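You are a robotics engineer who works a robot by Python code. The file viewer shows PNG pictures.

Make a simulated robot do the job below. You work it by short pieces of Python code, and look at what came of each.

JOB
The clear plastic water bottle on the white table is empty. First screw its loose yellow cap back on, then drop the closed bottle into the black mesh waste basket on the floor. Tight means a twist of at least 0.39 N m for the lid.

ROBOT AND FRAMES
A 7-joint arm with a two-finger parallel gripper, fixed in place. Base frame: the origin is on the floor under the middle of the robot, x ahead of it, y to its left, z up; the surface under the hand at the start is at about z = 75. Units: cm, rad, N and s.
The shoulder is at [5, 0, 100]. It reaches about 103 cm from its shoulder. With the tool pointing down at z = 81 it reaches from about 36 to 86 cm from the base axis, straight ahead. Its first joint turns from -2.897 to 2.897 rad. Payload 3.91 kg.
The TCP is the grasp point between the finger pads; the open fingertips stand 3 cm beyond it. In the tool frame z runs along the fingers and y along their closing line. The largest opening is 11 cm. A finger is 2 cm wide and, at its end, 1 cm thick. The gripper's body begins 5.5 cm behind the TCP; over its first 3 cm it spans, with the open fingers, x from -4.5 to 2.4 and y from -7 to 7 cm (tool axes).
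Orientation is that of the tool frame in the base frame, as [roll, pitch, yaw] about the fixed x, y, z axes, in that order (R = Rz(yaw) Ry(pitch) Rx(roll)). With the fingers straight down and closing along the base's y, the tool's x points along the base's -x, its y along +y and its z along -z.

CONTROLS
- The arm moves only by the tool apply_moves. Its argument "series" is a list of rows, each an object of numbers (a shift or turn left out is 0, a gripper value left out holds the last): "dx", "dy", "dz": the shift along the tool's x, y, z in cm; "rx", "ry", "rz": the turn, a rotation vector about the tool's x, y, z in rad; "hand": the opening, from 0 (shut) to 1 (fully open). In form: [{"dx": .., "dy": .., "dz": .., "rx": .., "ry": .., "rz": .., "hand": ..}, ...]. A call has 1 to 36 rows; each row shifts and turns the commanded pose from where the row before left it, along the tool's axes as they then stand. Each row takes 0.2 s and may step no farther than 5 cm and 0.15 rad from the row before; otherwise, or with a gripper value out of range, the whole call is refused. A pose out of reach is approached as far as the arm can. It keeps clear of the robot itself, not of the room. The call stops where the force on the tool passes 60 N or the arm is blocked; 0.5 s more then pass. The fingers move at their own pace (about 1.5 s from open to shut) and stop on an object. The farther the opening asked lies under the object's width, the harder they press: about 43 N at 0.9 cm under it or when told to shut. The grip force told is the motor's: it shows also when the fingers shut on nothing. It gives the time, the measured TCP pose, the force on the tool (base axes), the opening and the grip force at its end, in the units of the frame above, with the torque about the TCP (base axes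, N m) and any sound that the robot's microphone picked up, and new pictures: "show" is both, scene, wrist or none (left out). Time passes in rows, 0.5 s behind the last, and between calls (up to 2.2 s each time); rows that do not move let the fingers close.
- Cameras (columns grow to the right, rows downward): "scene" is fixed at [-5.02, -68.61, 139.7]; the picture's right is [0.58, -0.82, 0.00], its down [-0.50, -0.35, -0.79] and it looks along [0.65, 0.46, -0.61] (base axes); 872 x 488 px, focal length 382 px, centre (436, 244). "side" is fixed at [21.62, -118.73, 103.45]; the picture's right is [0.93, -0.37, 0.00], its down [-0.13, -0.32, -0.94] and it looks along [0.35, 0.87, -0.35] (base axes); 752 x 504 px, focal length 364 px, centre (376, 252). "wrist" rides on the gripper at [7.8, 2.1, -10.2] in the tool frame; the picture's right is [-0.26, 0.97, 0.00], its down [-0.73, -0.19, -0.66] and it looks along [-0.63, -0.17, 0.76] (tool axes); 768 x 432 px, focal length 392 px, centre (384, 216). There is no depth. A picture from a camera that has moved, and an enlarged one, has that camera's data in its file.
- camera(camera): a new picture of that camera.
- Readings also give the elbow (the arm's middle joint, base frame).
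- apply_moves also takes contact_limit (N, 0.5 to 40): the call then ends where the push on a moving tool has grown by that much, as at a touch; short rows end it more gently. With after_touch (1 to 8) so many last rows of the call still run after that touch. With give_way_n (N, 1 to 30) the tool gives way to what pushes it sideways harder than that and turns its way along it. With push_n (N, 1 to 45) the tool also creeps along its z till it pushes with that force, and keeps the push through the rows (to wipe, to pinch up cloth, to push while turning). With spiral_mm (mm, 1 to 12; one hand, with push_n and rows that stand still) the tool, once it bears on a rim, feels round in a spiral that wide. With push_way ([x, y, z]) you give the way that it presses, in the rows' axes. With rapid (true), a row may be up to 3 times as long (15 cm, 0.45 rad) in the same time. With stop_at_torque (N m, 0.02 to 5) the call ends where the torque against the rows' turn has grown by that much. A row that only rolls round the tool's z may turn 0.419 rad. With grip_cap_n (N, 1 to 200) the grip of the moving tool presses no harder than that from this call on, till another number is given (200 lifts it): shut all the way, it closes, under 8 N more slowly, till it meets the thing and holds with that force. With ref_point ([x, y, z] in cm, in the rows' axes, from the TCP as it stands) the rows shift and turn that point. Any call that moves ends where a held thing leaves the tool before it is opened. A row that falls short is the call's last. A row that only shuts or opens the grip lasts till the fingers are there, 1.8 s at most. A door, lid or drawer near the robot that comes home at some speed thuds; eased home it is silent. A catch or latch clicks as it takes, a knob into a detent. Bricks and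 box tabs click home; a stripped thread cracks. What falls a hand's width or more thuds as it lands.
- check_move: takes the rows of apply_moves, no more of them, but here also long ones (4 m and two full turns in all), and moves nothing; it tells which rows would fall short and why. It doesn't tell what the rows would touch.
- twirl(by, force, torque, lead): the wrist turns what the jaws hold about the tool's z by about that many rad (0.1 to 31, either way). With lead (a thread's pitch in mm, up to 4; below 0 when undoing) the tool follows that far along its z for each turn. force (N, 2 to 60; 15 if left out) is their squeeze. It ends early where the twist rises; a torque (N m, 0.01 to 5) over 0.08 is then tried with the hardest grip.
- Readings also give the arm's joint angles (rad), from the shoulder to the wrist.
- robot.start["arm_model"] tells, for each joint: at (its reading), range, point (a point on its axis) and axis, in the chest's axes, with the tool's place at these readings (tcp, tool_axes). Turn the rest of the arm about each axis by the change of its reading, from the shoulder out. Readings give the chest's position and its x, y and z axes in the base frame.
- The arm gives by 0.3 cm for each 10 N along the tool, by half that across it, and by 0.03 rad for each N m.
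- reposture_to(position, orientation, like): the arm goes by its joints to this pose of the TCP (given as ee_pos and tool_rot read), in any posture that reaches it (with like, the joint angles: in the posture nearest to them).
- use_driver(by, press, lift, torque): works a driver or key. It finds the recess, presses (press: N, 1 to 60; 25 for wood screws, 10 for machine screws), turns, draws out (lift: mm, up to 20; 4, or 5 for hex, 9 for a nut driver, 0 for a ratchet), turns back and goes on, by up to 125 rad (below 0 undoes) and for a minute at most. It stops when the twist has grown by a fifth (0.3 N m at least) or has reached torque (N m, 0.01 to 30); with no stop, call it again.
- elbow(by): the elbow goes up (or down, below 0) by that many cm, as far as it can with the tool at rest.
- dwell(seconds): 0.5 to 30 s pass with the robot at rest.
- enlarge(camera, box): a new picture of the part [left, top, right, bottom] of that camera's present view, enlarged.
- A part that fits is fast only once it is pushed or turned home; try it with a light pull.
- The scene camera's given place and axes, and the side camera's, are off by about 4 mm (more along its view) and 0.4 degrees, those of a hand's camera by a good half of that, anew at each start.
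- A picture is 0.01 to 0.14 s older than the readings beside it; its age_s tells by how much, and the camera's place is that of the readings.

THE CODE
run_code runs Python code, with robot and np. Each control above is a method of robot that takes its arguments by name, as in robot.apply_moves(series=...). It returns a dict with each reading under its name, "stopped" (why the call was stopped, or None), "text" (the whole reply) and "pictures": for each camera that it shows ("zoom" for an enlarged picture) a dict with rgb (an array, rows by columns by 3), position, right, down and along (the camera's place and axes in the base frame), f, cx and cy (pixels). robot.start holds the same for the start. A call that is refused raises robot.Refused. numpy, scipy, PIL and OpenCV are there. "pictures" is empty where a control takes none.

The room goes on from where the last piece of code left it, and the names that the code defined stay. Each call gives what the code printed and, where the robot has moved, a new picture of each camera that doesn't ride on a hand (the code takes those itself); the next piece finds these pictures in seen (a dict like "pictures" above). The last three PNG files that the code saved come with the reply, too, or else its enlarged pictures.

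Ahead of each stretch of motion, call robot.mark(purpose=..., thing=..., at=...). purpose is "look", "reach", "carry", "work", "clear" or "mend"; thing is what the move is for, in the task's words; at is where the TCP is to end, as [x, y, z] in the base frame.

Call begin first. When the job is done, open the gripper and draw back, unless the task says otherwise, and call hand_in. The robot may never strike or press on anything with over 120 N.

Request:
begin()

```text
The code runs in /workdir/runs/start0.
time: 0.0
ee_pos: [51.06, 7.49, 116.99]
tool_rot: [3.141, 0.0, -3.142]
contact_force: [-0.7, -0.6, 0.6]
wrist_torque: [0.0, -0.01, -0.03]
opening: 10.99
gripper_force: 0.1
joint angles: [-0.154, 0.065, 0.009, 1.71, 0.0, 1.367, 0.162]
elbow: [11.58, 0.87, 141.39]
chest position: [-0.03, -0.02, 99.99]
chest axes: [[1.0, 0.0, 0.0], [0.0, 1.0, 0.0], [0.0, 0.0, 1.0]]
at 0 s; pictures: scene, side
```

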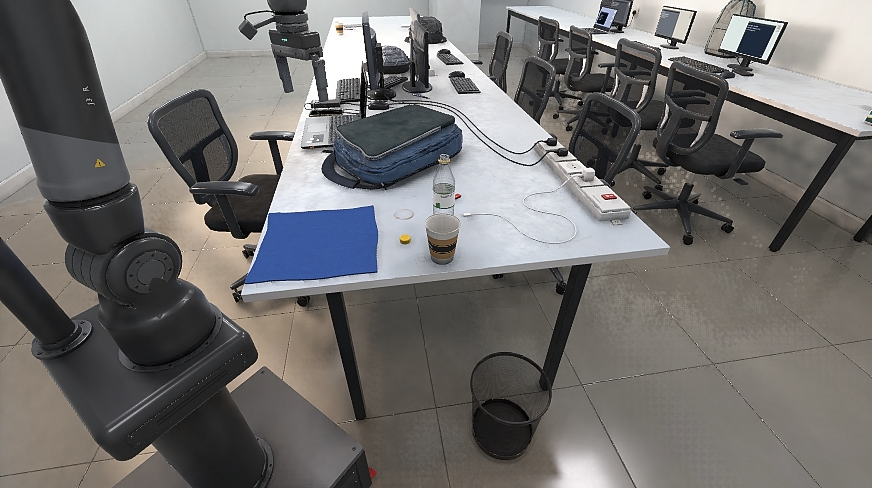

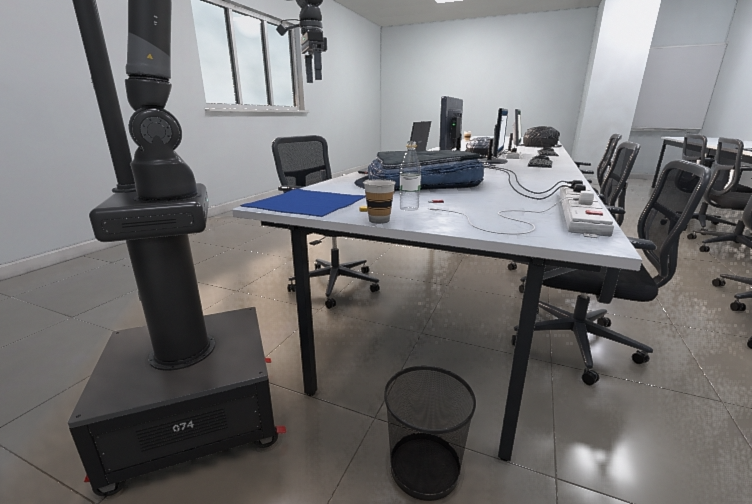

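```python
import pprint
print(robot.start.keys())
pprint.pprint(robot.start['arm_model'])
for k,v in robot.start['pictures'].items():
    print(k,{a:b for a,b in v.items() if a!='rgb'})
z1=robot.enlarge(camera='scene',box=[370,140,510,280])
z2=robot.enlarge(camera='side',box=[340,130,450,240])
w=robot.camera(camera='wrist')
from PIL import Image
Image.fromarray(z1['pictures']['zoom']['rgb']).save('z1.png')
Image.fromarray(z2['pictures']['zoom']['rgb']).save('z2.png')
Image.fromarray(w['pictures']['wrist']['rgb']).save('w.png')
for z in (z1,z2): print({a:b for a,b in z['pictures']['zoom'].items() if a!='rgb'}, z['pictures']['zoom']['rgb'].shape)
print(w['text'])
```

```text
dict_keys(['stopped', 'text', 'time', 'ee_pos', 'tool_rot', 'contact_force', 'wrist_torque', 'opening', 'gripper_force', 'joint angles', 'elbow', 'chest position', 'chest axes', 'pictures', 'arm_model'])
{'at': [-0.15272, 0.06493, 0.00855, 1.70972, -0.0007, 1.36712, 0.16144],
 'axis': [[0.0, 0.0, -1.0],
          [-0.1522, 0.9884, 0.0],
          [0.064, 0.0098, 0.9979],
          [-0.1606, 0.987, 0.0006],
          [0.9666, 0.1574, -0.2023],
          [-0.1607, 0.987, 0.0],
          [0.0, 0.0, -1.0]],
 'point': [[5.0, 0.0, -17.98],
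           [5.0, 0.0, 0.02],
           [5.8, 0.12, 12.6],
           [11.58, 1.04, 41.68],
           [24.75, 3.19, 42.97],
           [51.04, 7.47, 37.47],
           [51.04, 7.47, 30.47]],
 'range': [[-2.86234, 2.86234],
           [-1.46608, 2.05949],
           [-2.56563, 2.56563],
           [0.03491, 2.56563],
           [-2.86234, 2.86234],
           [-2.00713, 2.00713],
           [-3.00197, 3.00197]],
 'slides': [False, False, False, False, False, False, False],
 'tcp': [51.04, 7.47, 16.97],
 'tool_axes': [[-1.0, 0.0001, 0.0], [0.0001, 1.0, 0.0], [0.0, 0.0, -1.0]]}
scene {'position': array([ -5.02, -68.61, 139.7 ]), 'right': array([ 0.5785, -0.8157,  0.    ]), 'down': array([-0.4967, -0.3523, -0.7932]), 'along': array([ 0.647 ,  0.4589, -0.609 ]), 'f': 382.3, 'cx': 436.0, 'cy': 244.0, 'age_s': 0.066}
wrist {'position': array([ 43.2 ,   9.62, 127.23]), 'right': array([2.575e-01, 9.663e-01, 9.000e-04]), 'down': array([ 0.7293, -0.195 ,  0.6557]), 'along': array([ 0.6337, -0.1683, -0.755 ]), 'f': 392.1, 'cx': 384.0, 'cy': 216.0, 'age_s': 0.015}
side {'position': array([  21.62, -118.73,  103.45]), 'right': array([ 0.9274, -0.3741,  0.    ]), 'down': array([-0.1298, -0.3219, -0.9378]), 'along': array([ 0.3508,  0.8697, -0.3471]), 'f': 363.7, 'cx': 376.0, 'cy': 252.0, 'age_s': 0.067}
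{'position': array([ -5.02, -68.61, 139.7 ]), 'right': array([ 0.5785, -0.8157,  0.    ]), 'down': array([-0.4967, -0.3523, -0.7932]), 'along': array([ 0.647 ,  0.4589, -0.609 ]), 'f': 1332.7, 'cx': 422.1, 'cy': 362.5, 'age_s': 0.066} (488, 872, 3)
{'position': array([  21.62, -118.73,  103.45]), 'right': array([ 0.9274, -0.3741,  0.    ]), 'down': array([-0.1298, -0.3219, -0.9378]), 'along': array([ 0.3508,  0.8697, -0.3471]), 'f': 1666.2, 'cx': 288.9, 'cy': 559.0, 'age_s': 0.067} (504, 752, 3)
taken
at 0 s; pictures: z1.png, z2.png, w.png
```

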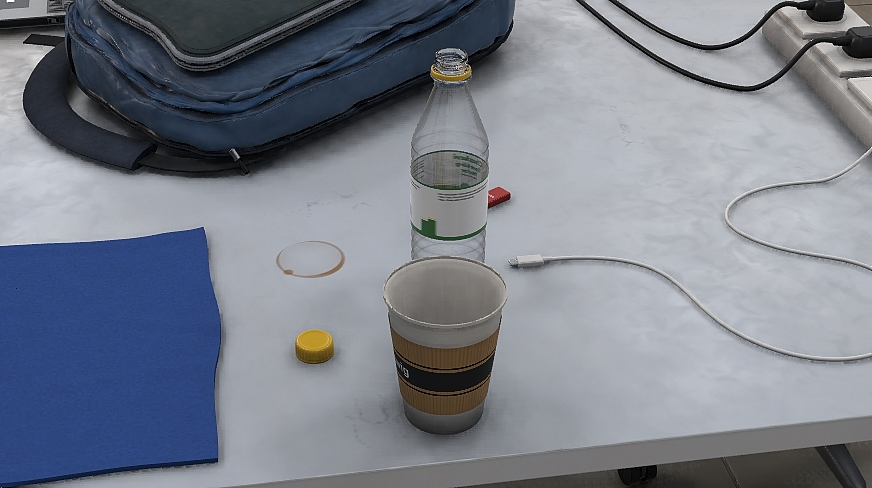

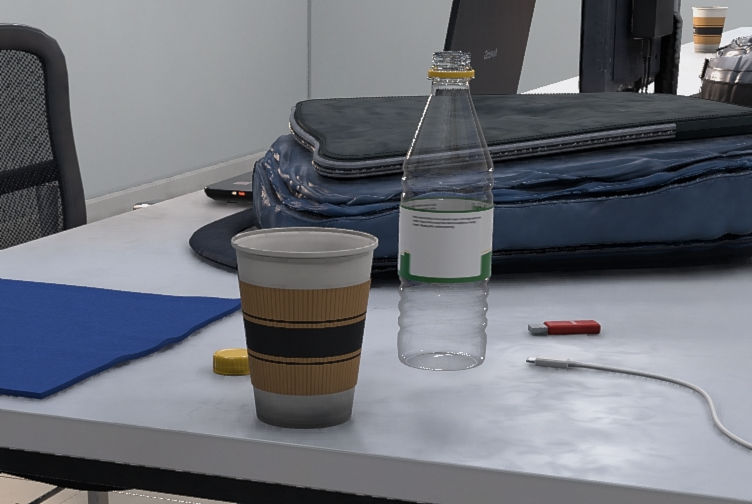

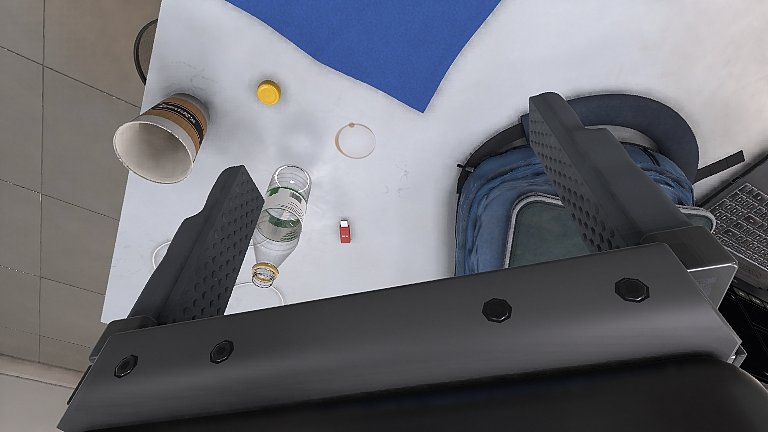

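```python
def zoom(cam,box,name):
    z=robot.enlarge(camera=cam,box=box)['pictures']['zoom']
    Image.fromarray(z['rgb']).save(name); return z
A=zoom('scene',[420,145,470,175],'a.png')
B=zoom('side',[390,135,435,165],'b.png')
C=zoom('wrist',[225,250,305,295],'c.png')
for z in (A,B,C): print({a:b for a,b in z.items() if a!='rgb'}, z['rgb'].shape)
```

```text
{'position': array([ -5.02, -68.61, 139.7 ]), 'right': array([ 0.5785, -0.8157,  0.    ]), 'down': array([-0.4967, -0.3523, -0.7932]), 'along': array([ 0.647 ,  0.4589, -0.609 ]), 'f': 6117.2, 'cx': 292.0, 'cy': 1588.0, 'age_s': 0.066} (488, 872, 3)
{'position': array([  21.62, -118.73,  103.45]), 'right': array([ 0.9274, -0.3741,  0.    ]), 'down': array([-0.1298, -0.3219, -0.9378]), 'along': array([ 0.3508,  0.8697, -0.3471]), 'f': 5818.5, 'cx': -208.0, 'cy': 1884.0, 'age_s': 0.067} (504, 752, 3)
{'position': array([ 43.2 ,   9.62, 127.23]), 'right': array([2.575e-01, 9.663e-01, 9.000e-04]), 'down': array([ 0.7293, -0.195 ,  0.6557]), 'along': array([ 0.6337, -0.1683, -0.755 ]), 'f': 3764.0, 'cx': 1526.4, 'cy': -326.4, 'age_s': 0.015} (432, 768, 3)
at 0 s; pictures: a.png, b.png, c.png
```

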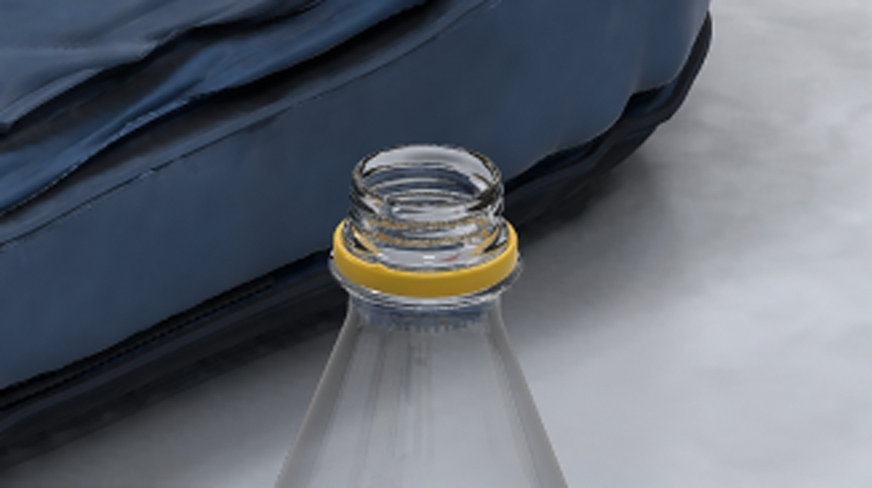

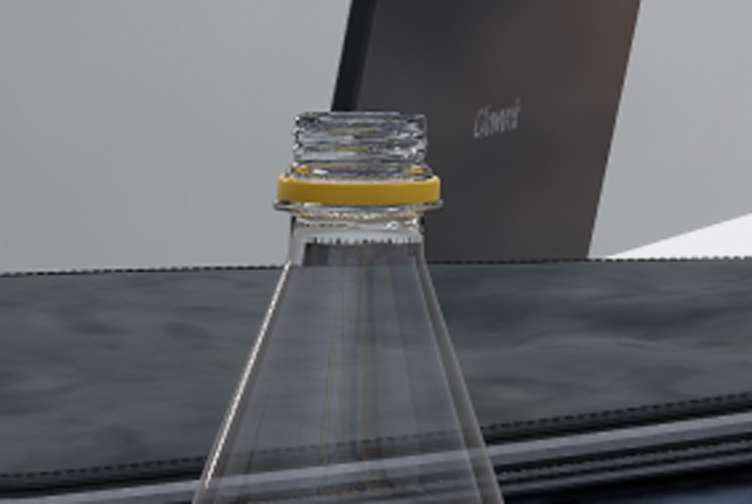

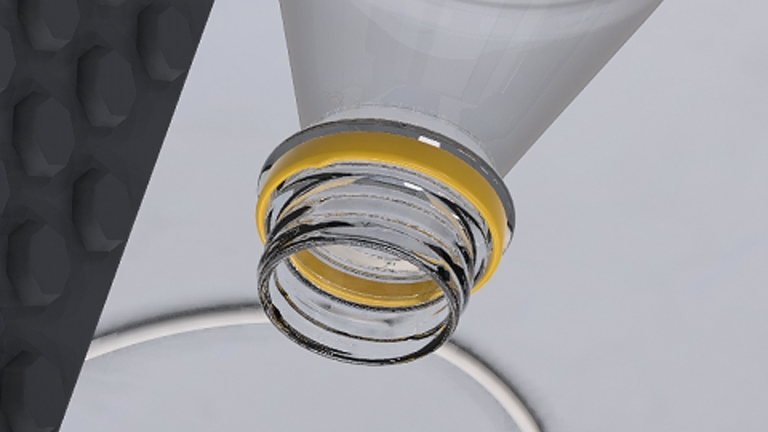

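```python
A2=zoom('scene',[385,225,435,255],'a.png')
B2=zoom('side',[345,195,390,225],'b.png')
C2=zoom('wrist',[230,70,310,115],'c.png')
for z in (A2,B2,C2): print({a:b for a,b in z.items() if a!='rgb'}, z['rgb'].shape)
```

```text
{'position': array([ -5.02, -68.61, 139.7 ]), 'right': array([ 0.5785, -0.8157,  0.    ]), 'down': array([-0.4967, -0.3523, -0.7932]), 'along': array([ 0.647 ,  0.4589, -0.609 ]), 'f': 6117.2, 'cx': 852.0, 'cy': 308.0, 'age_s': 0.066} (488, 872, 3)
{'position': array([  21.62, -118.73,  103.45]), 'right': array([ 0.9274, -0.3741,  0.    ]), 'down': array([-0.1298, -0.3219, -0.9378]), 'along': array([ 0.3508,  0.8697, -0.3471]), 'f': 5818.5, 'cx': 512.0, 'cy': 924.0, 'age_s': 0.067} (504, 752, 3)
{'position': array([ 43.2 ,   9.62, 127.23]), 'right': array([2.575e-01, 9.663e-01, 9.000e-04]), 'down': array([ 0.7293, -0.195 ,  0.6557]), 'along': array([ 0.6337, -0.1683, -0.755 ]), 'f': 3764.0, 'cx': 1478.4, 'cy': 1401.6, 'age_s': 0.015} (432, 768, 3)
at 0 s; pictures: a.png, b.png, c.png
```

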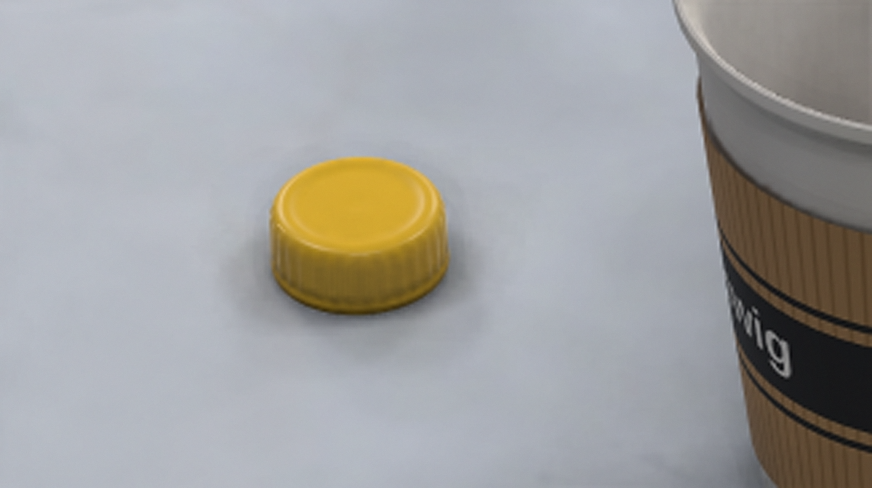

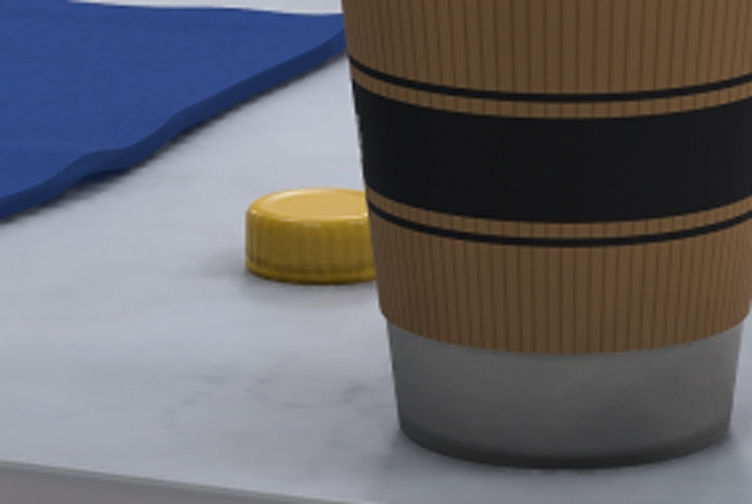

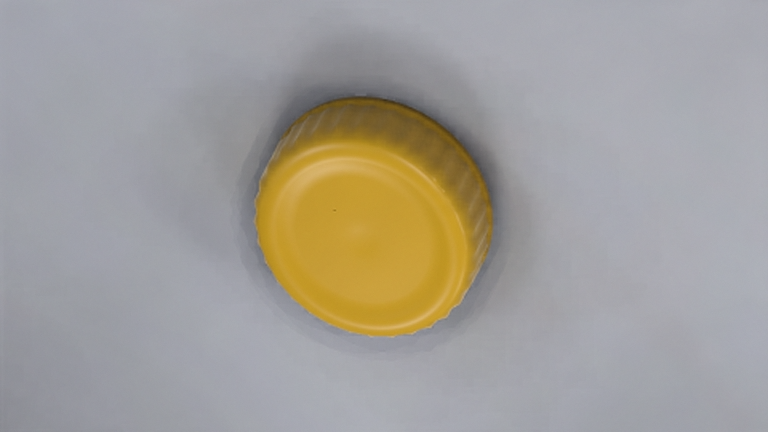

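```python
def ray(c,u,v):
    d=c['along']+c['right']*(u-c['cx'])/c['f']+c['down']*(v-c['cy'])/c['f']
    return np.array(c['position'],float), d/np.linalg.norm(d)
def tri(*rs):
    M=np.zeros((3,3));b=np.zeros(3)
    for p,d in rs:
        P=np.eye(3)-np.outer(d,d);M+=P;b+=P@p
    x=np.linalg.solve(M,b)
    return x,[round(float(np.linalg.norm((np.eye(3)-np.outer(d,d))@(x-p))),2) for p,d in rs]
def atz(r,z):
    p,d=r; return p+d*(z-p[2])/d[2]
def proj(c,X):
    v=np.array(X,float)-c['position']; 
    return np.array([c['cx']+c['f']*(v@c['right'])/(v@c['along']), c['cy']+c['f']*(v@c['down'])/(v@c['along'])])
np.set_printoptions(precision=3,suppress=True)
m=[ray(A,427,182),ray(B,360,120),ray(C,360,300)]
print('mouth',tri(*m),tri(m[0],m[1]),tri(m[0],m[2]),tri(m[1],m[2]))
m=[ray(A2,359,203),ray(B2,328,206),ray(C2,361,235)]
print('cap',tri(*m),tri(m[0],m[1]),tri(m[0],m[2]),tri(m[1],m[2]))
Z1=z1['pictures']['zoom'];Z2=z2['pictures']['zoom'];W0=w['pictures']['wrist']
print('cup top',tri(ray(Z1,446,290),ray(Z2,305,241),ray(W0,153,152)))
print('usb',tri(ray(Z1,500,196),ray(Z2,590,325),ray(W0,345,240)))
S0=robot.start['pictures']['scene'];D0=robot.start['pictures']['side']
print('basket top',tri(ray(S0,511,388),ray(D0,430,399)))
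print('basket bot',tri(ray(S0,502,428),ray(D0,426,465)))
print('bottle base',atz(ray(Z2,442,358),75))
for nm,(u,v) in dict(c1=(243,291),c2=(669,247)).items(): print(nm,atz(ray(S0,u,v),75))
for nm,(u,v) in dict(c1=(233,210),c2=(641,259)).items(): print(nm,atz(ray(D0,u,v),75))
for (u,v) in [(247,281),(377,271),(374,206),(269,213)]: print('cloth',atz(ray(S0,u,v),75))
E=zoom('scene',[440,335,580,475],'a.png')
F=zoom('side',[360,355,500,504],'b.png')
G=zoom('side',[385,180,440,217],'c.png')
```

```text
mouth (array([ 75.42 , -14.468,  96.036]), [0.61, 0.38, 0.27]) (array([ 74.862, -15.028,  96.131]), [0.43, 0.43]) (array([ 75.621, -14.477,  95.677]), [0.4, 0.4]) (array([ 75.515, -14.308,  96.37 ]), [0.05, 0.05])
cap (array([ 60.73 , -11.486,  76.121]), [0.52, 0.43, 0.14]) (array([ 60.404, -11.922,  76.343]), [0.44, 0.44]) (array([ 60.812, -11.495,  75.617]), [0.24, 0.24]) (array([ 60.859, -11.337,  76.441]), [0.11, 0.11])
cup top (array([ 60.574, -24.275,  85.96 ]), [0.39, 0.42, 0.1])
usb (array([ 90.085, -10.437,  75.4  ]), [0.82, 0.53, 0.34])
basket top (array([ 66.148, -48.109,  28.143]), [0.59, 0.59])
basket bot (array([ 66.295, -47.866,   2.146]), [0.73, 0.73])
bottle base [ 76.542 -12.435  75.   ]
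c1 [21.893  7.159 75.   ]
c2 [ 99.691 -72.923  75.   ]
c1 [21.757  6.835 75.   ]
c2 [101.405 -72.689  75.   ]
cloth [24.504  9.515 75.   ]
cloth [ 45.828 -14.137  75.   ]
cloth [68.515  7.812 75.   ]
cloth [46.601 31.62  75.   ]
at 0 s; pictures: a.png, b.png, c.png
```

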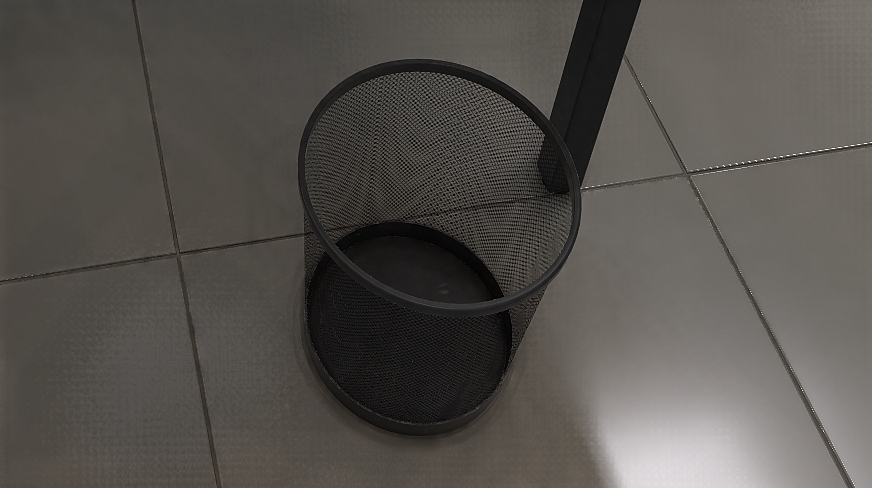

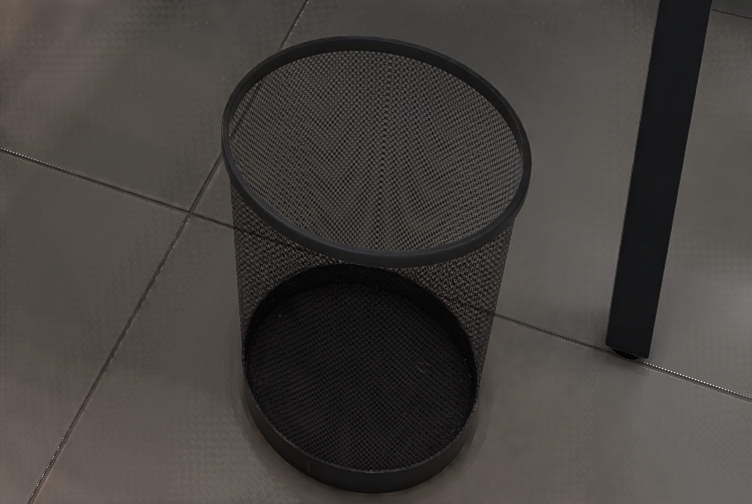

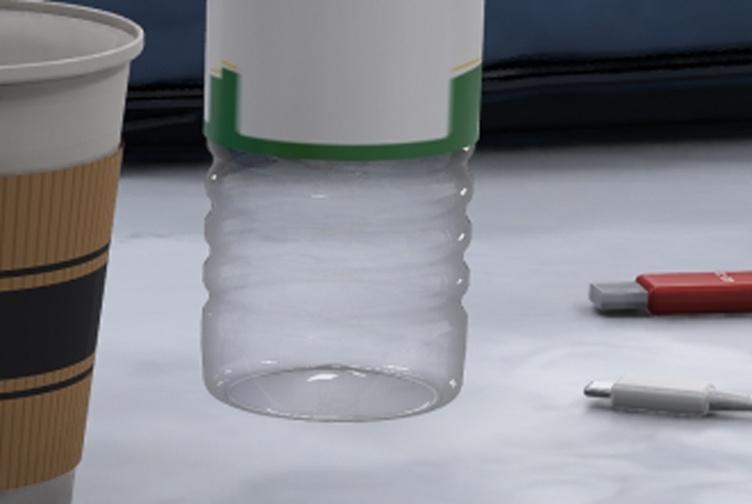

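```python
H1=zoom('scene',[210,0,380,110],'a.png')
H2=zoom('side',[250,0,380,95],'b.png')
for c,X,wpx in [(A2,[60.8,-11.4,75.6],178),(A,[75.5,-14.4,96],153),(A,[75.5,-14.4,95],184),(B,[75.5,-14.4,96],134),(B,[75.5,-14.4,95],163),(G,[75.5,-14.4,77],266),(Z1,[60.6,-24.3,86],124),(Z2,[60.6,-24.3,86],146)]:
    print(wpx*((np.array(X)-c['position'])@c['along'])/c['f'])
def circ(c,pts,z):
    P=np.array([atz(ray(c,u,v),z)[:2] for u,v in pts])
    Am=np.c_[2*P,np.ones(len(P))];s=np.linalg.lstsq(Am,(P**2).sum(1),rcond=None)[0]
    return s[:2],np.sqrt(s[2]+s[:2]@s[:2])
for z in (27,28,29,30):
    print(z,circ(E,[(299,165),(410,59),(582,205),(470,316),(330,258),(530,103)],z),circ(F,[(222,128),(350,36),(531,162),(400,267),(270,222),(470,72)],z))
```

```text
3.1390092529261753
2.590853082619499
3.1341153560452497
2.5844900232018566
3.1535436452693992
6.3803109253875965
8.885097228183385
8.925159104549275
27 (array([ 66.746, -47.486]), np.float64(13.190414250581721)) (array([ 67.999, -45.467]), np.float64(13.406225779522387))
28 (array([ 66.109, -47.673]), np.float64(13.073374195119364)) (array([ 67.393, -46.426]), np.float64(13.230866384106909))
29 (array([ 65.472, -47.861]), np.float64(12.956334139657306)) (array([ 66.786, -47.384]), np.float64(13.05550698869129))
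30 (array([ 64.835, -48.048]), np.float64(12.839294084195343)) (array([ 66.179, -48.342]), np.float64(12.880147593275945))
at 0 s; pictures: a.png, b.png
```

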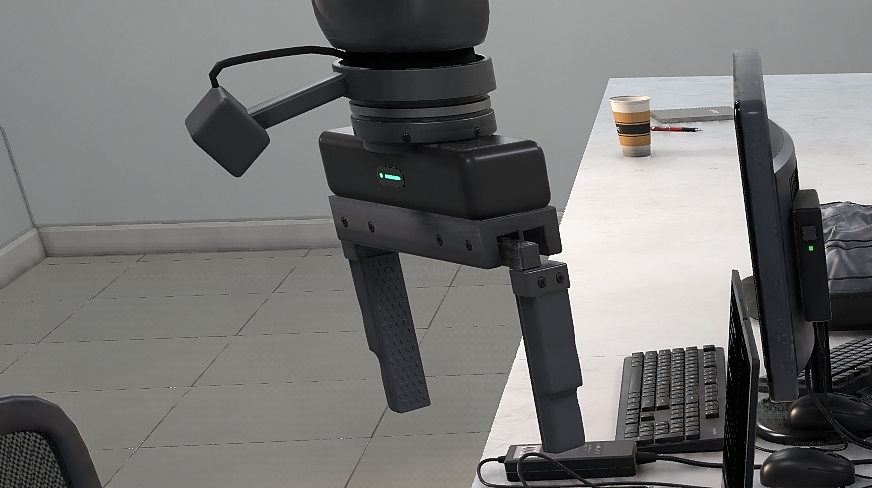

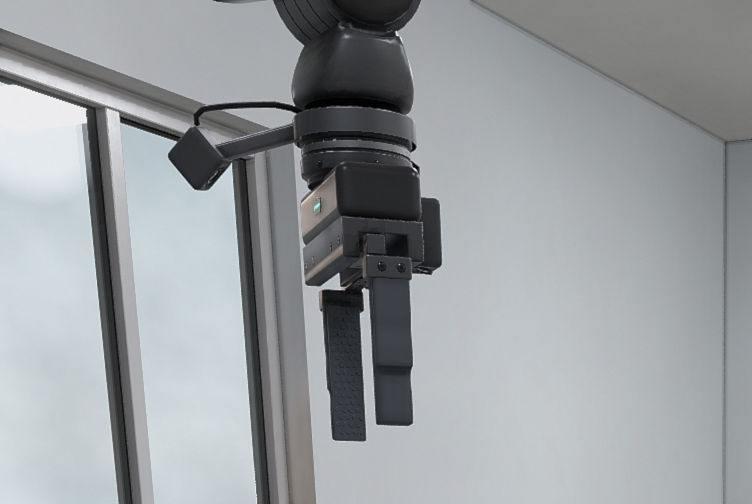

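```python
from scipy.spatial.transform import Rotation as Rot, Slerp
def Rof(r): return Rot.from_euler('xyz',r['tool_rot']).as_matrix()
R0=np.diag([-1.,1,-1])
def Rdown(th): return Rot.from_euler('z',th).as_matrix()@R0
def rows_from(poses,p,R,hands=None):
    rows=[]
    for i,(q,Q) in enumerate(poses):
        d=R.T@(np.array(q)-p); rv=Rot.from_matrix(R.T@Q).as_rotvec()
        row=dict(dx=float(d[0]),dy=float(d[1]),dz=float(d[2]),rx=float(rv[0]),ry=float(rv[1]),rz=float(rv[2]))
        if hands is not None and hands[i] is not None: row['hand']=float(hands[i])
        rows.append(row); p=np.array(q,float);R=Q
    return rows
def ease(n,a=0.25):
    t=(np.arange(n)+.5)/n; v=np.minimum(1,np.minimum(t,1-t)/a+0.15); s=np.cumsum(v); return s/s[-1]
def bez(P,t):
    P=[np.array(x,float) for x in P]
    while len(P)>1: P=[(1-t)*a+t*b for a,b in zip(P[:-1],P[1:])]
    return P[0]
def curve(P,n):
    ts=np.linspace(0,1,400);X=np.array([bez(P,t) for t in ts]);L=np.r_[0,np.cumsum(np.linalg.norm(np.diff(X,axis=0),axis=1))]
    s=ease(n); return [np.array([np.interp(si*L[-1],L,X[:,k]) for k in range(3)]) for si in s],s
def show(r):
    print({k:r.get(k) for k in ['stopped','time','ee_pos','tool_rot','contact_force','wrist_torque','opening','gripper_force','joint angles','elbow']})
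last=robot.start
p=np.array(last['ee_pos']);R=Rof(last)
th1=np.radians(50)
tgt=np.array([60.8,-11.4,84.0])
pts,s=curve([p,[58,-6,106],[60.8,-11.4,96],tgt],14)
poses=[(q,Rdown(th1*si)) for q,si in zip(pts,s)]
rows=rows_from(poses,p,R,[0.5]*14)
print(robot.check_move(series=rows)['text'])
robot.mark(purpose='reach',thing='yellow cap',at=tgt.tolist())
last=robot.apply_moves(series=rows,show='wrist');show(last)
W1=last['pictures']['wrist'];Image.fromarray(W1['rgb']).save('w.png')
print(proj(W1,[60.8,-11.4,76.2]),proj(W1,[75.5,-14.4,96.2]))
```

```text
every row is in reach
{'stopped': None, 'time': 3.3, 'ee_pos': [60.77, -11.36, 83.91], 'tool_rot': [3.137, -0.001, -2.267], 'contact_force': [0.3, 0.1, 0.0], 'wrist_torque': [0.0, 0.0, -0.01], 'opening': 5.54, 'gripper_force': 0.1, 'joint angles': [0.222, 0.621, 0.024, 1.799, -0.017, 0.726, -1.063], 'elbow': [31.87, -6.06, 131.57]}
[383.042  94.792] [-24.764 784.11 ]
at 3 s; pictures: scene, side, w.png
```

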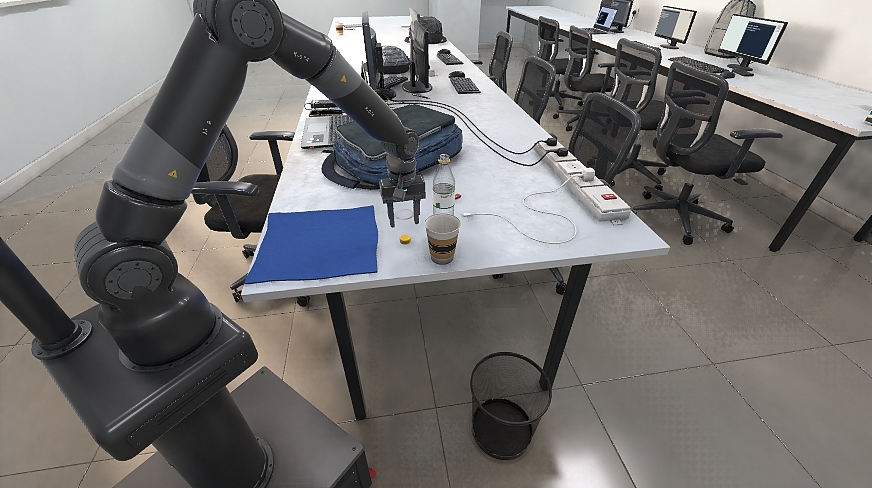

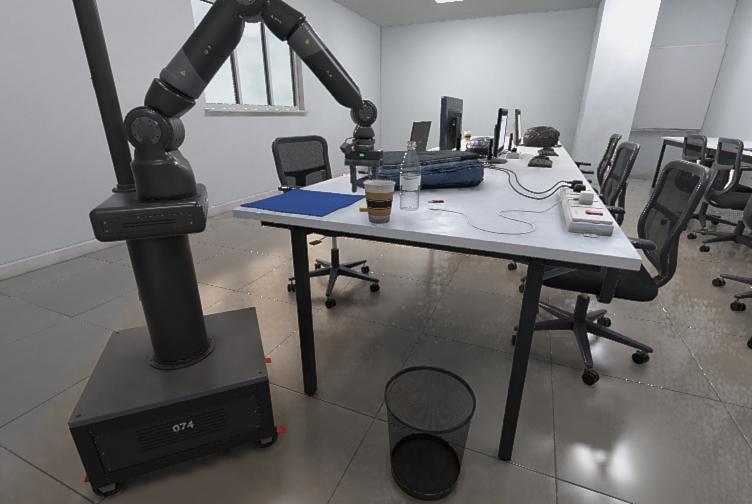

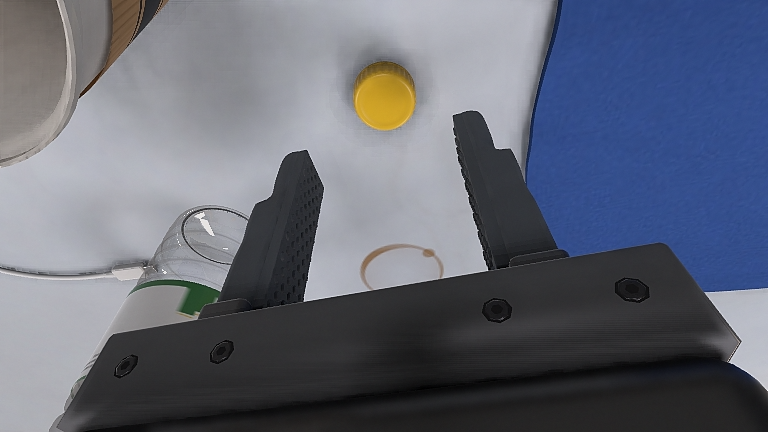

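```python
from PIL import ImageDraw
r1=last
def tool2base(r,v): return np.array(r['ee_pos'])+Rof(r)@np.array(v,float)
def overlay(c,pts,name,col=(255,0,0)):
    im=Image.fromarray(c['rgb']).copy();d=ImageDraw.Draw(im)
    for X in pts:
        u,v=proj(c,X);d.ellipse([u-1.5,v-1.5,u+1.5,v+1.5],fill=col)
    im.save(name)
def ring(c,r,n=24): return [np.array(c)+r*np.array([np.cos(a),np.sin(a),0]) for a in np.linspace(0,2*np.pi,n,endpoint=False)]
def tips(r):
    o=r['opening']/2
    return [tool2base(r,[x,s*(o+t),3]) for x in(-1,1) for s in(-1,1) for t in (0,1)]
K1=zoom('wrist',[260,50,520,196],'a.png')
overlay(K1,tips(r1)+ring([60.8,-11.4,75],1.57)+ring([60.8,-11.4,76.2],1.5),'a.png')
K2=zoom('scene',[370,200,450,250],'b.png')
overlay(K2,tips(r1)+ring([60.8,-11.4,75],1.57)+ring([60.8,-11.4,76.2],1.5),'b.png')
K3=zoom('side',[330,160,410,220],'c.png')
overlay(K3,tips(r1)+ring([60.8,-11.4,75],1.57)+ring([60.8,-11.4,76.2],1.5),'c.png')
print({a:b for a,b in K1.items() if a!='rgb'})
```

```text
{'position': array([ 54.32, -16.  ,  94.21]), 'right': array([-0.575,  0.818,  0.004]), 'down': array([0.619, 0.432, 0.656]), 'along': array([ 0.534,  0.38 , -0.755]), 'f': 1158.2, 'cx': 366.3, 'cy': 490.7, 'age_s': 0.047}
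at 3 s; pictures: a.png, b.png, c.png
```

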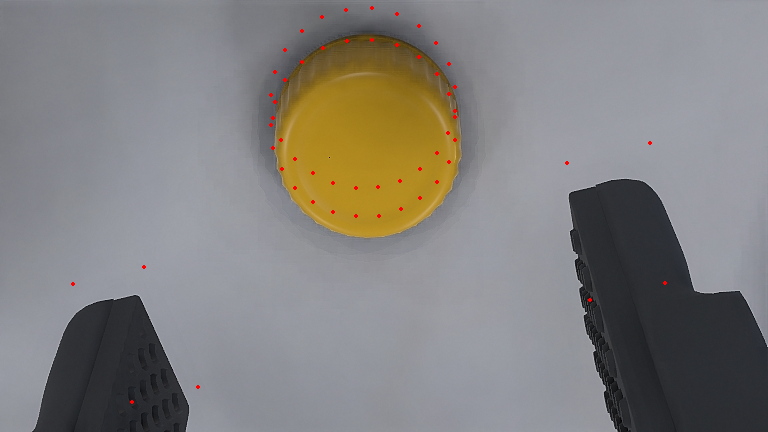

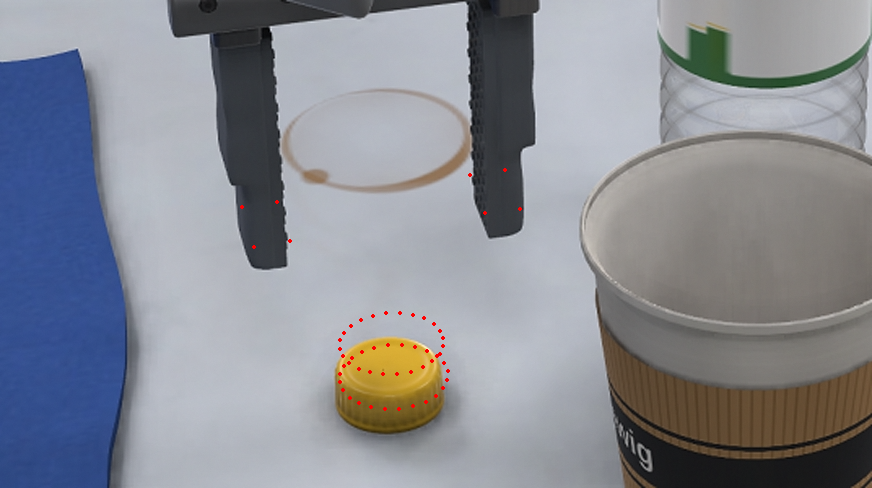

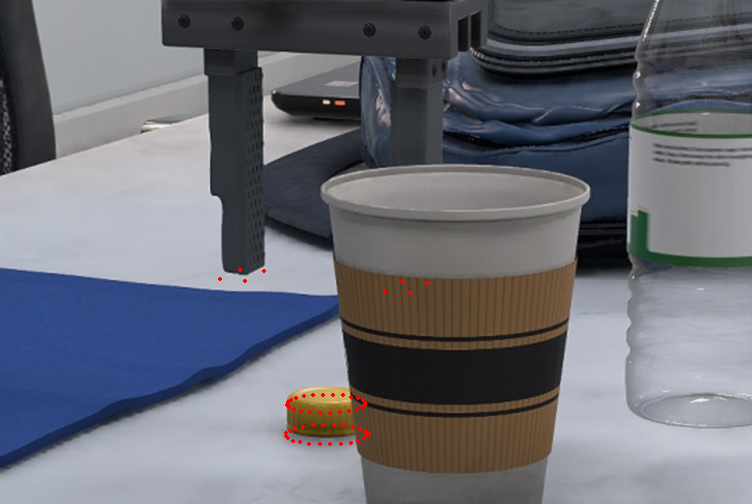

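```python
L1=zoom('scene',[375,170,435,204],'a.png')
L2=zoom('side',[338,140,394,177],'b.png')
L3=zoom('wrist',[90,190,290,302],'c.png')
```

```text
at 3 s; pictures: a.png, b.png, c.png
```

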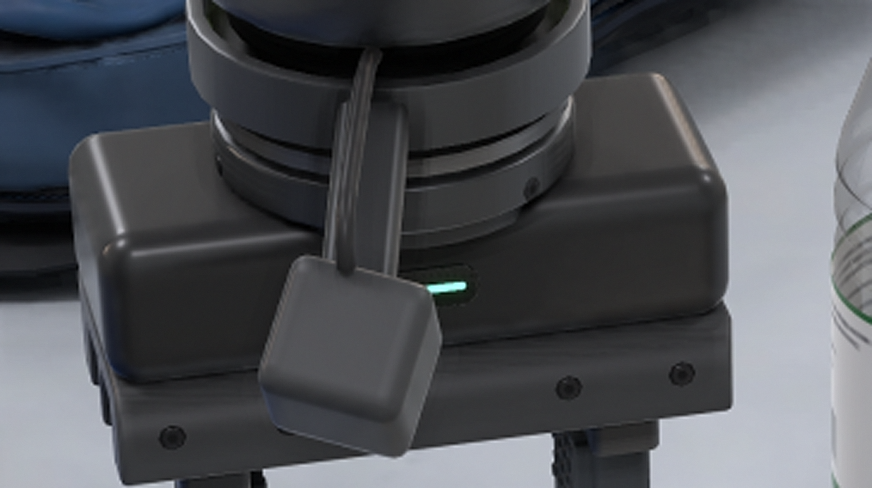

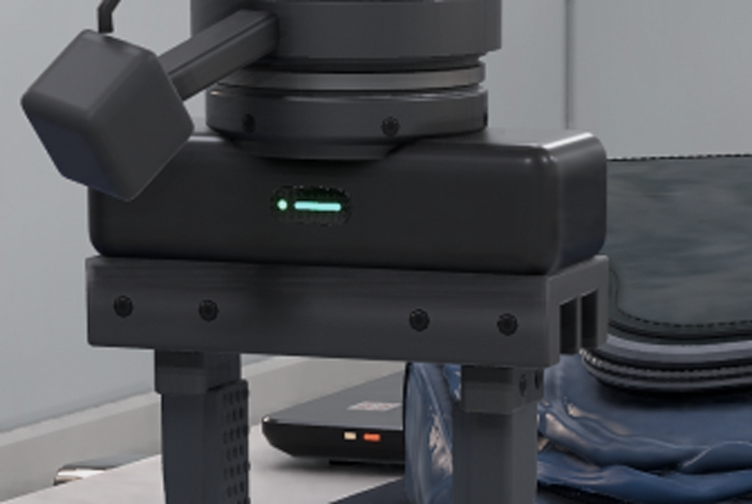

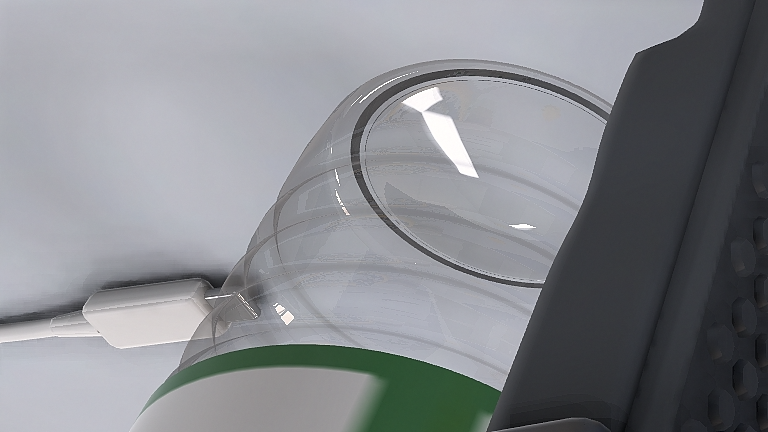

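```python
L4=zoom('scene',[385,203,485,259],'a.png')
L5=zoom('wrist',[340,200,480,279],'b.png')
L6=zoom('wrist',[330,52,440,140],'c.png')
```

```text
at 3 s; pictures: a.png, b.png, c.png
```

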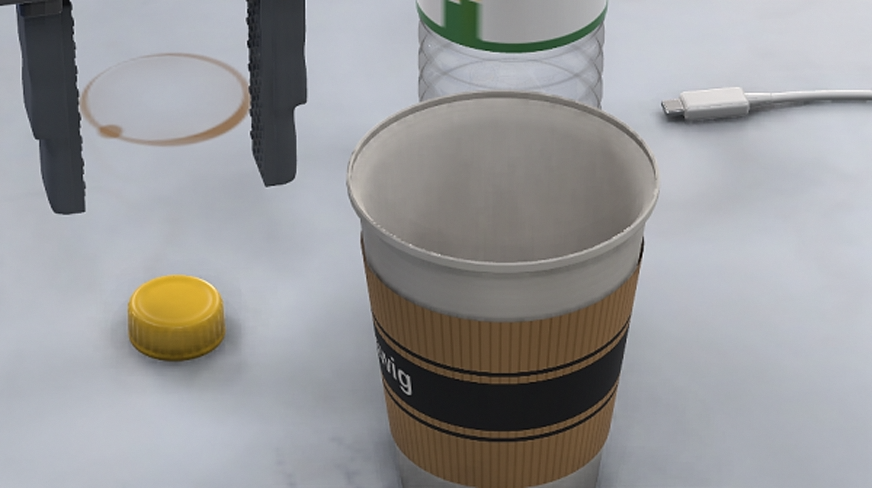

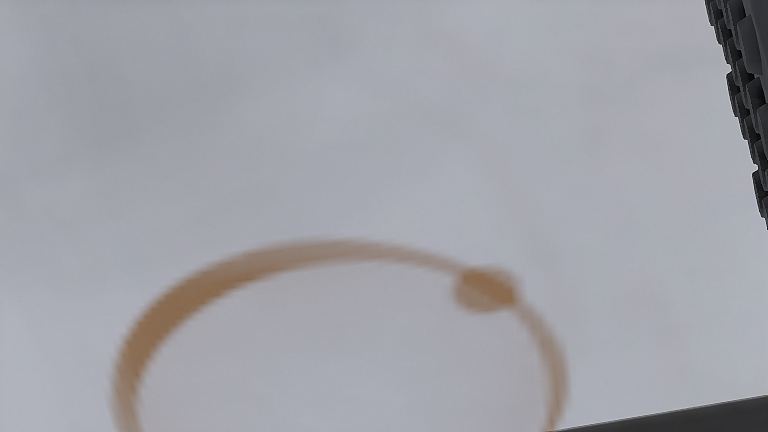

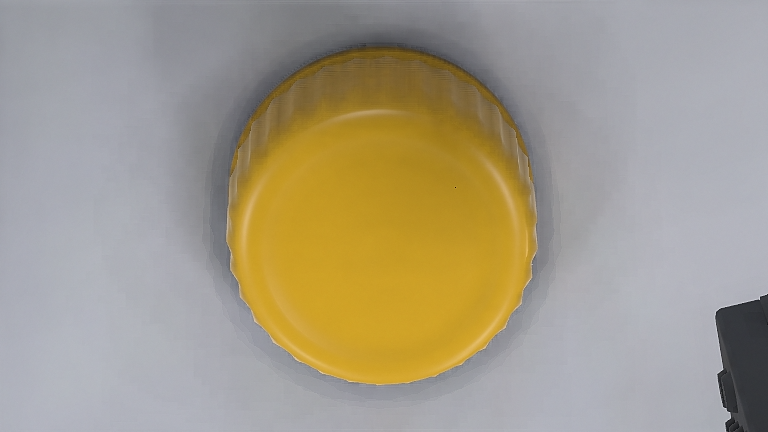

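```python
import cv2
from scipy.optimize import least_squares
def ymask(c,seed=None):
    hsv=cv2.cvtColor(c['rgb'],cv2.COLOR_RGB2HSV)
    m=((hsv[...,0]>17)&(hsv[...,0]<32)&(hsv[...,1]>105)&(hsv[...,2]>45)).astype(np.uint8)
    m=cv2.morphologyEx(m,cv2.MORPH_OPEN,np.ones((3,3)))
    n,l,st,ce=cv2.connectedComponentsWithStats(m)
    k=1+np.argmax(st[1:,4]) if seed is None else l[seed[1],seed[0]]
    return l==k
def support(mask,angs):
    v,u=np.nonzero(mask);D=np.c_[np.cos(angs),np.sin(angs)]
    return (np.c_[u+.5,v+.5]@D.T).max(0)+0.4
def corr(c,x):
    Bm=np.c_[c['right'],c['down'],c['along']]
    U,_,Vt=np.linalg.svd(Bm);Bm=U@Vt
    B2_=Bm@Rot.from_rotvec(x[3:6]).as_matrix()
    d=dict(c);d['position']=np.array(c['position'])+Bm@x[:3];d['right'],d['down'],d['along']=B2_.T
    return d
def projN(c,X):
    v=np.atleast_2d(X)-c['position'];z=v@c['along']
    return np.c_[c['cx']+c['f']*(v@c['right'])/z,c['cy']+c['f']*(v@c['down'])/z]
aa=np.linspace(0,2*np.pi,120,endpoint=False);cs=np.c_[np.cos(aa),np.sin(aa),0*aa]
def capmodel(r,h,f):
    out=[cs*r]
    for t in np.linspace(0,np.pi/2,5): out.append(cs*(r-f+f*np.cos(t))+[0,0,h-f+f*np.sin(t)])
    return np.vstack(out)
allang=np.linspace(0,2*np.pi,24,endpoint=False)
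sil=[('scene',A2,allang),('wrist',C2,allang),('wrist',L6,allang),('side',B2,np.radians([90,110,135,160,180,200,225,250,270]))]
sil=[(n,c,a,support(ymask(c,(300,240) if c is B2 else None),a)) for n,c,a in sil]
r0=robot.start
f0={'scene':382.3,'side':363.7,'wrist':392.1}
# screws: index 0..3 = tool y -outer,-inner,+inner,+outer
scr=[('wrist',W1,r1,{0:(126,366),1:(221,352),2:(497,310.5),3:(632,290)}),
     ('scene',L1,r1,{3:(172,437),1:(568,387),0:(682,374)}),
     ('side',L2,r1,{3:(123,306),2:(208,310),1:(419,320),0:(507,324)}),
     ('scene',H1,r0,{3:(344,222),2:(371,227),1:(440,240),0:(469,245)})]
ptsobs={'dot':[('scene',K2,(314,176)),('wrist',L5,(486,290)),('wrist',W0,(352,125.5))],
        'mouth':[('scene',A,(427,184)),('side',B,(360,120)),('wrist',C,(360,300))],
        'cup':[('scene',L4,(503,180)),('side',K3,(455,189))],
        'usb':[('scene',Z1,(500,196)),('side',Z2,(585,324)),('wrist',W0,(345,238))]}
pw={'dot':0.3,'mouth':0.25,'cup':0.5,'usb':1.5}
def unpack(x):
    return dict(scene=x[0:6],side=x[6:12],wrist=x[12:18],cap=x[18:21],shape=x[21:24],scr=x[24:28],dot=np.r_[x[28:30],x[20]],mouth=x[30:33],cup=x[33:36],usb=x[36:39])
def res(x):
    P=unpack(x);R_=[]
    for n,s in(('scene',1),('side',1),('wrist',.55)):
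        R_+=list(P[n][:3]/(np.array([.3,.3,.5])*s))+list(P[n][3:]/(0.006*s))
    M=capmodel(*P['shape'])+P['cap']
    for n,c,a,sv in sil:
        uv=projN(corr(c,P[n]),M);R_+=list(((uv@np.c_[np.cos(a),np.sin(a)].T).max(0)-sv)*f0[n]/c['f']/0.4)
    sx,yo,yi,sz=P['scr'];S=[[sx,-yo,sz],[sx,-yi,sz],[sx,yi,sz],[sx,yo,sz]]
    for n,c,r,o in scr:
        for k,uv in o.items(): R_+=list((projN(corr(c,P[n]),tool2base(r,S[k]))[0]-uv)*f0[n]/c['f']/(1.0 if n=='wrist' else 0.2))
    for k,o in ptsobs.items():
        for n,c,uv in o: R_+=list((projN(corr(c,P[n]),P[k])[0]-uv)*f0[n]/c['f']/pw[k])
    R_.append((P['cap'][2]-75)/0.5)
    return np.array(R_)
x0=np.r_[np.zeros(18),60.8,-11.4,75,1.57,1.3,.2,1.8,5.3,3,-6.5,68,-4,75.5,-14.4,96.2,60.6,-24.3,86,90,-10.4,75.4]
sol=least_squares(res,x0);P=unpack(sol.x);pprint.pprint(P);print(sol.cost,len(sol.fun));print(np.round(sol.fun,1))
print(unpack(np.sqrt(np.diag(np.linalg.inv(sol.jac.T@sol.jac)))))
overlay(corr(K1,P['wrist']),tips(r1)+list((capmodel(*P['shape'])+P['cap'])[::7]),'a.png')
overlay(corr(K2,P['scene']),tips(r1)+list((capmodel(*P['shape'])+P['cap'])[::13]),'b.png')
overlay(corr(K3,P['side']),tips(r1),'c.png')
```

```text
{'cap': array([ 60.868, -11.148,  75.094]),
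 'cup': array([ 60.757, -23.976,  86.172]),
 'dot': array([68.72 , -1.756, 75.094]),
 'mouth': array([ 75.596, -14.199,  96.24 ]),
 'scene': array([-0.05 , -0.209,  0.09 ,  0.006, -0.   ,  0.001]),
 'scr': array([ 2.21 ,  4.593,  2.528, -6.498]),
 'shape': array([1.558, 1.383, 0.44 ]),
 'side': array([-0.047,  0.021, -0.042, -0.001, -0.001,  0.002]),
 'usb': array([90.037, -9.989, 75.564]),
 'wrist': array([ 0.027, -0.149, -0.178, -0.002,  0.004, -0.001])}
8.581531477597972 152
[-0.2 -0.7  0.2  1.1 -0.   0.2 -0.2  0.1 -0.1 -0.1 -0.1  0.3  0.2 -0.9
 -0.6 -0.6  1.1 -0.3 -0.1 -0.1 -0.  -0.  -0.  -0.   0.   0.   0.1  0.1
  0.1  0.1  0.3  0.1  0.  -0.1 -0.1 -0.1  0.  -0.   0.   0.1  0.1  0.1
 -0.2 -0.3  0.3  0.3  0.2  0.2  0.4  0.1  0.  -0.1 -0.  -0.1 -0.   0.1
  0.2 -0.3 -0.2 -0.2 -0.1 -0.1 -0.1 -0.1 -0.2 -0.2  1.2 -0.2 -0.2  0.
 -0.6 -0.5 -0.1 -0.2  0.1  0.5  0.5  0.2  0.6 -0.9 -0.6 -0.3 -0.1  0.
  0.3  0.1  0.1  0.3 -0.1 -0.3  0.1  0.  -0.  -0.1 -0.1 -0.1 -0.1  0.2
  0.6 -0.2  0.5  0.1  0.1  0.1 -0.2 -0.2 -0.1 -0.3  0.6  0.2  0.3 -0.2
 -0.3 -0.2  0.3 -0.2  0.2 -0.  -0.3 -0.  -0.4  0.5  0.   0.3  0.  -0.3
 -0.3 -0.1  0.2  0.3  0.3 -0.3  0.2  0.3 -0.9 -0.  -1.2  0.5  0.4 -0.1
 -0.5  0.2 -0.3 -0.3  0.3 -0.5 -0.1  0.1  0.3 -0.1  0.2  0.2]
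{'scene': array([0.216, 0.228, 0.215, 0.002, 0.002, 0.002]), 'side': array([0.269, 0.27 , 0.339, 0.003, 0.002, 0.003]), 'wrist': array([0.024, 0.121, 0.163, 0.001, 0.001, 0.002]), 'cap': array([0.04 , 0.066, 0.189]), 'shape': array([0.012, 0.125, 0.19 ]), 'scr': array([0.093, 0.022, 0.016, 0.179]), 'dot': array([0.046, 0.066, 0.189]), 'mouth': array([0.072, 0.07 , 0.196]), 'cup': array([0.193, 0.226, 0.225]), 'usb': array([0.379, 0.258, 0.423])}
at 3 s; pictures: a.png, b.png, c.png
```

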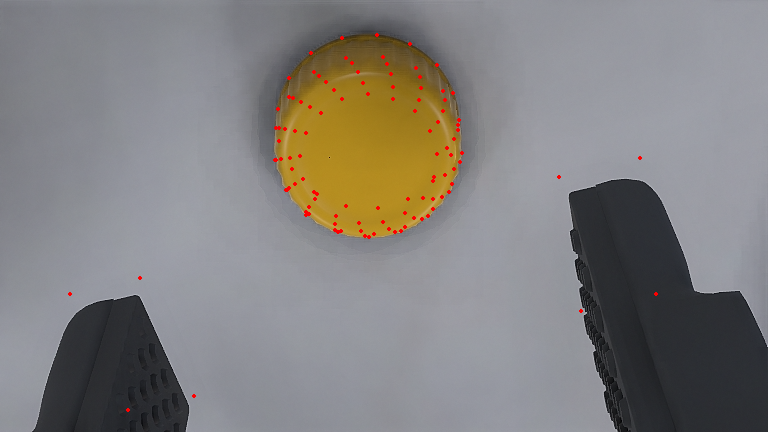

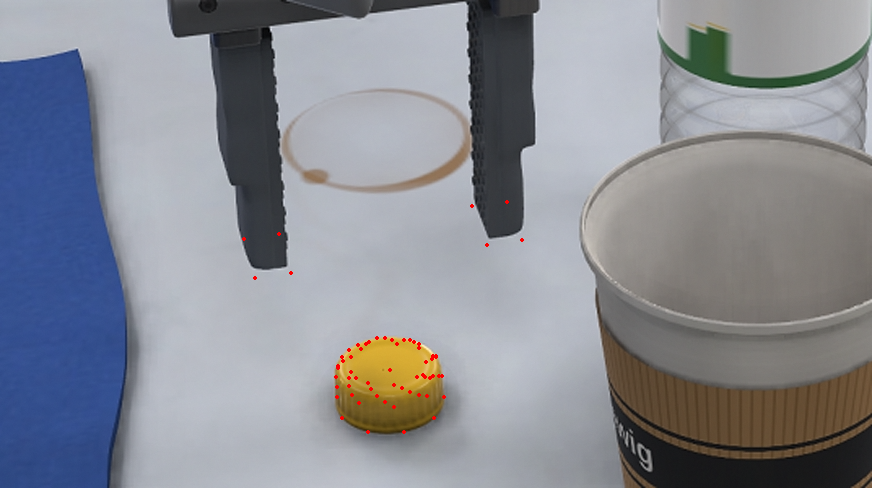

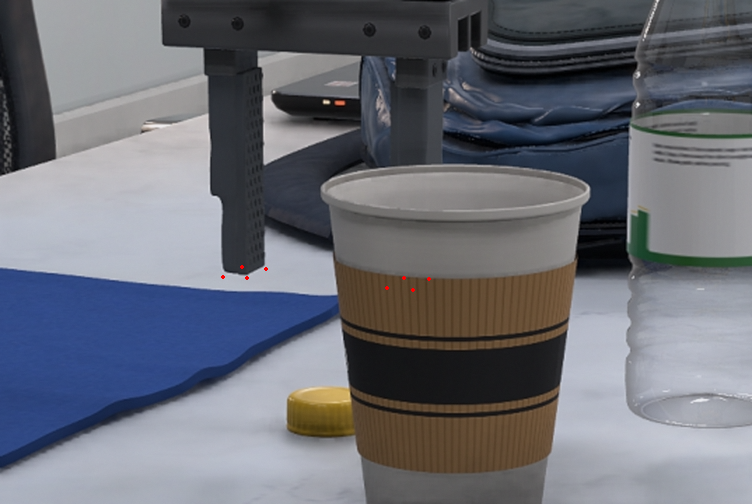

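```python
cp=np.array([60.8,-11.4,84.0]);cR=Rdown(th1)
tgt=np.array([60.87,-11.17,78.3])
pts,s=curve([cp,[60.87,-11.17,82],tgt],5)
rows=rows_from([(q,cR) for q in pts],cp,cR,[0.42]*5)
robot.mark(purpose='reach',thing='yellow cap',at=tgt.tolist())
last=robot.apply_moves(series=rows,show='wrist');show(last);cp=tgt;r2=last
M1=zoom('wrist',[290,110,490,222],'a.png')
M2=zoom('scene',[380,222,430,250],'b.png')
M3=zoom('side',[345,192,390,222],'c.png')
overlay(corr(M1,P['wrist']),tips(r2)+list((capmodel(*P['shape'])+P['cap'])[::7]),'a.png')
```

```text
{'stopped': None, 'time': 4.7, 'ee_pos': [60.82, -11.21, 78.26], 'tool_rot': [3.141, 0.001, -2.267], 'contact_force': [-1.4, -0.2, -1.0], 'wrist_torque': [0.01, -0.01, 0.04], 'opening': 4.66, 'gripper_force': 0.0, 'joint angles': [0.216, 0.717, 0.023, 1.806, -0.026, 0.62, -1.051], 'elbow': [34.79, -6.57, 129.16]}
at 5 s; pictures: scene, side, b.png, c.png, a.png
```

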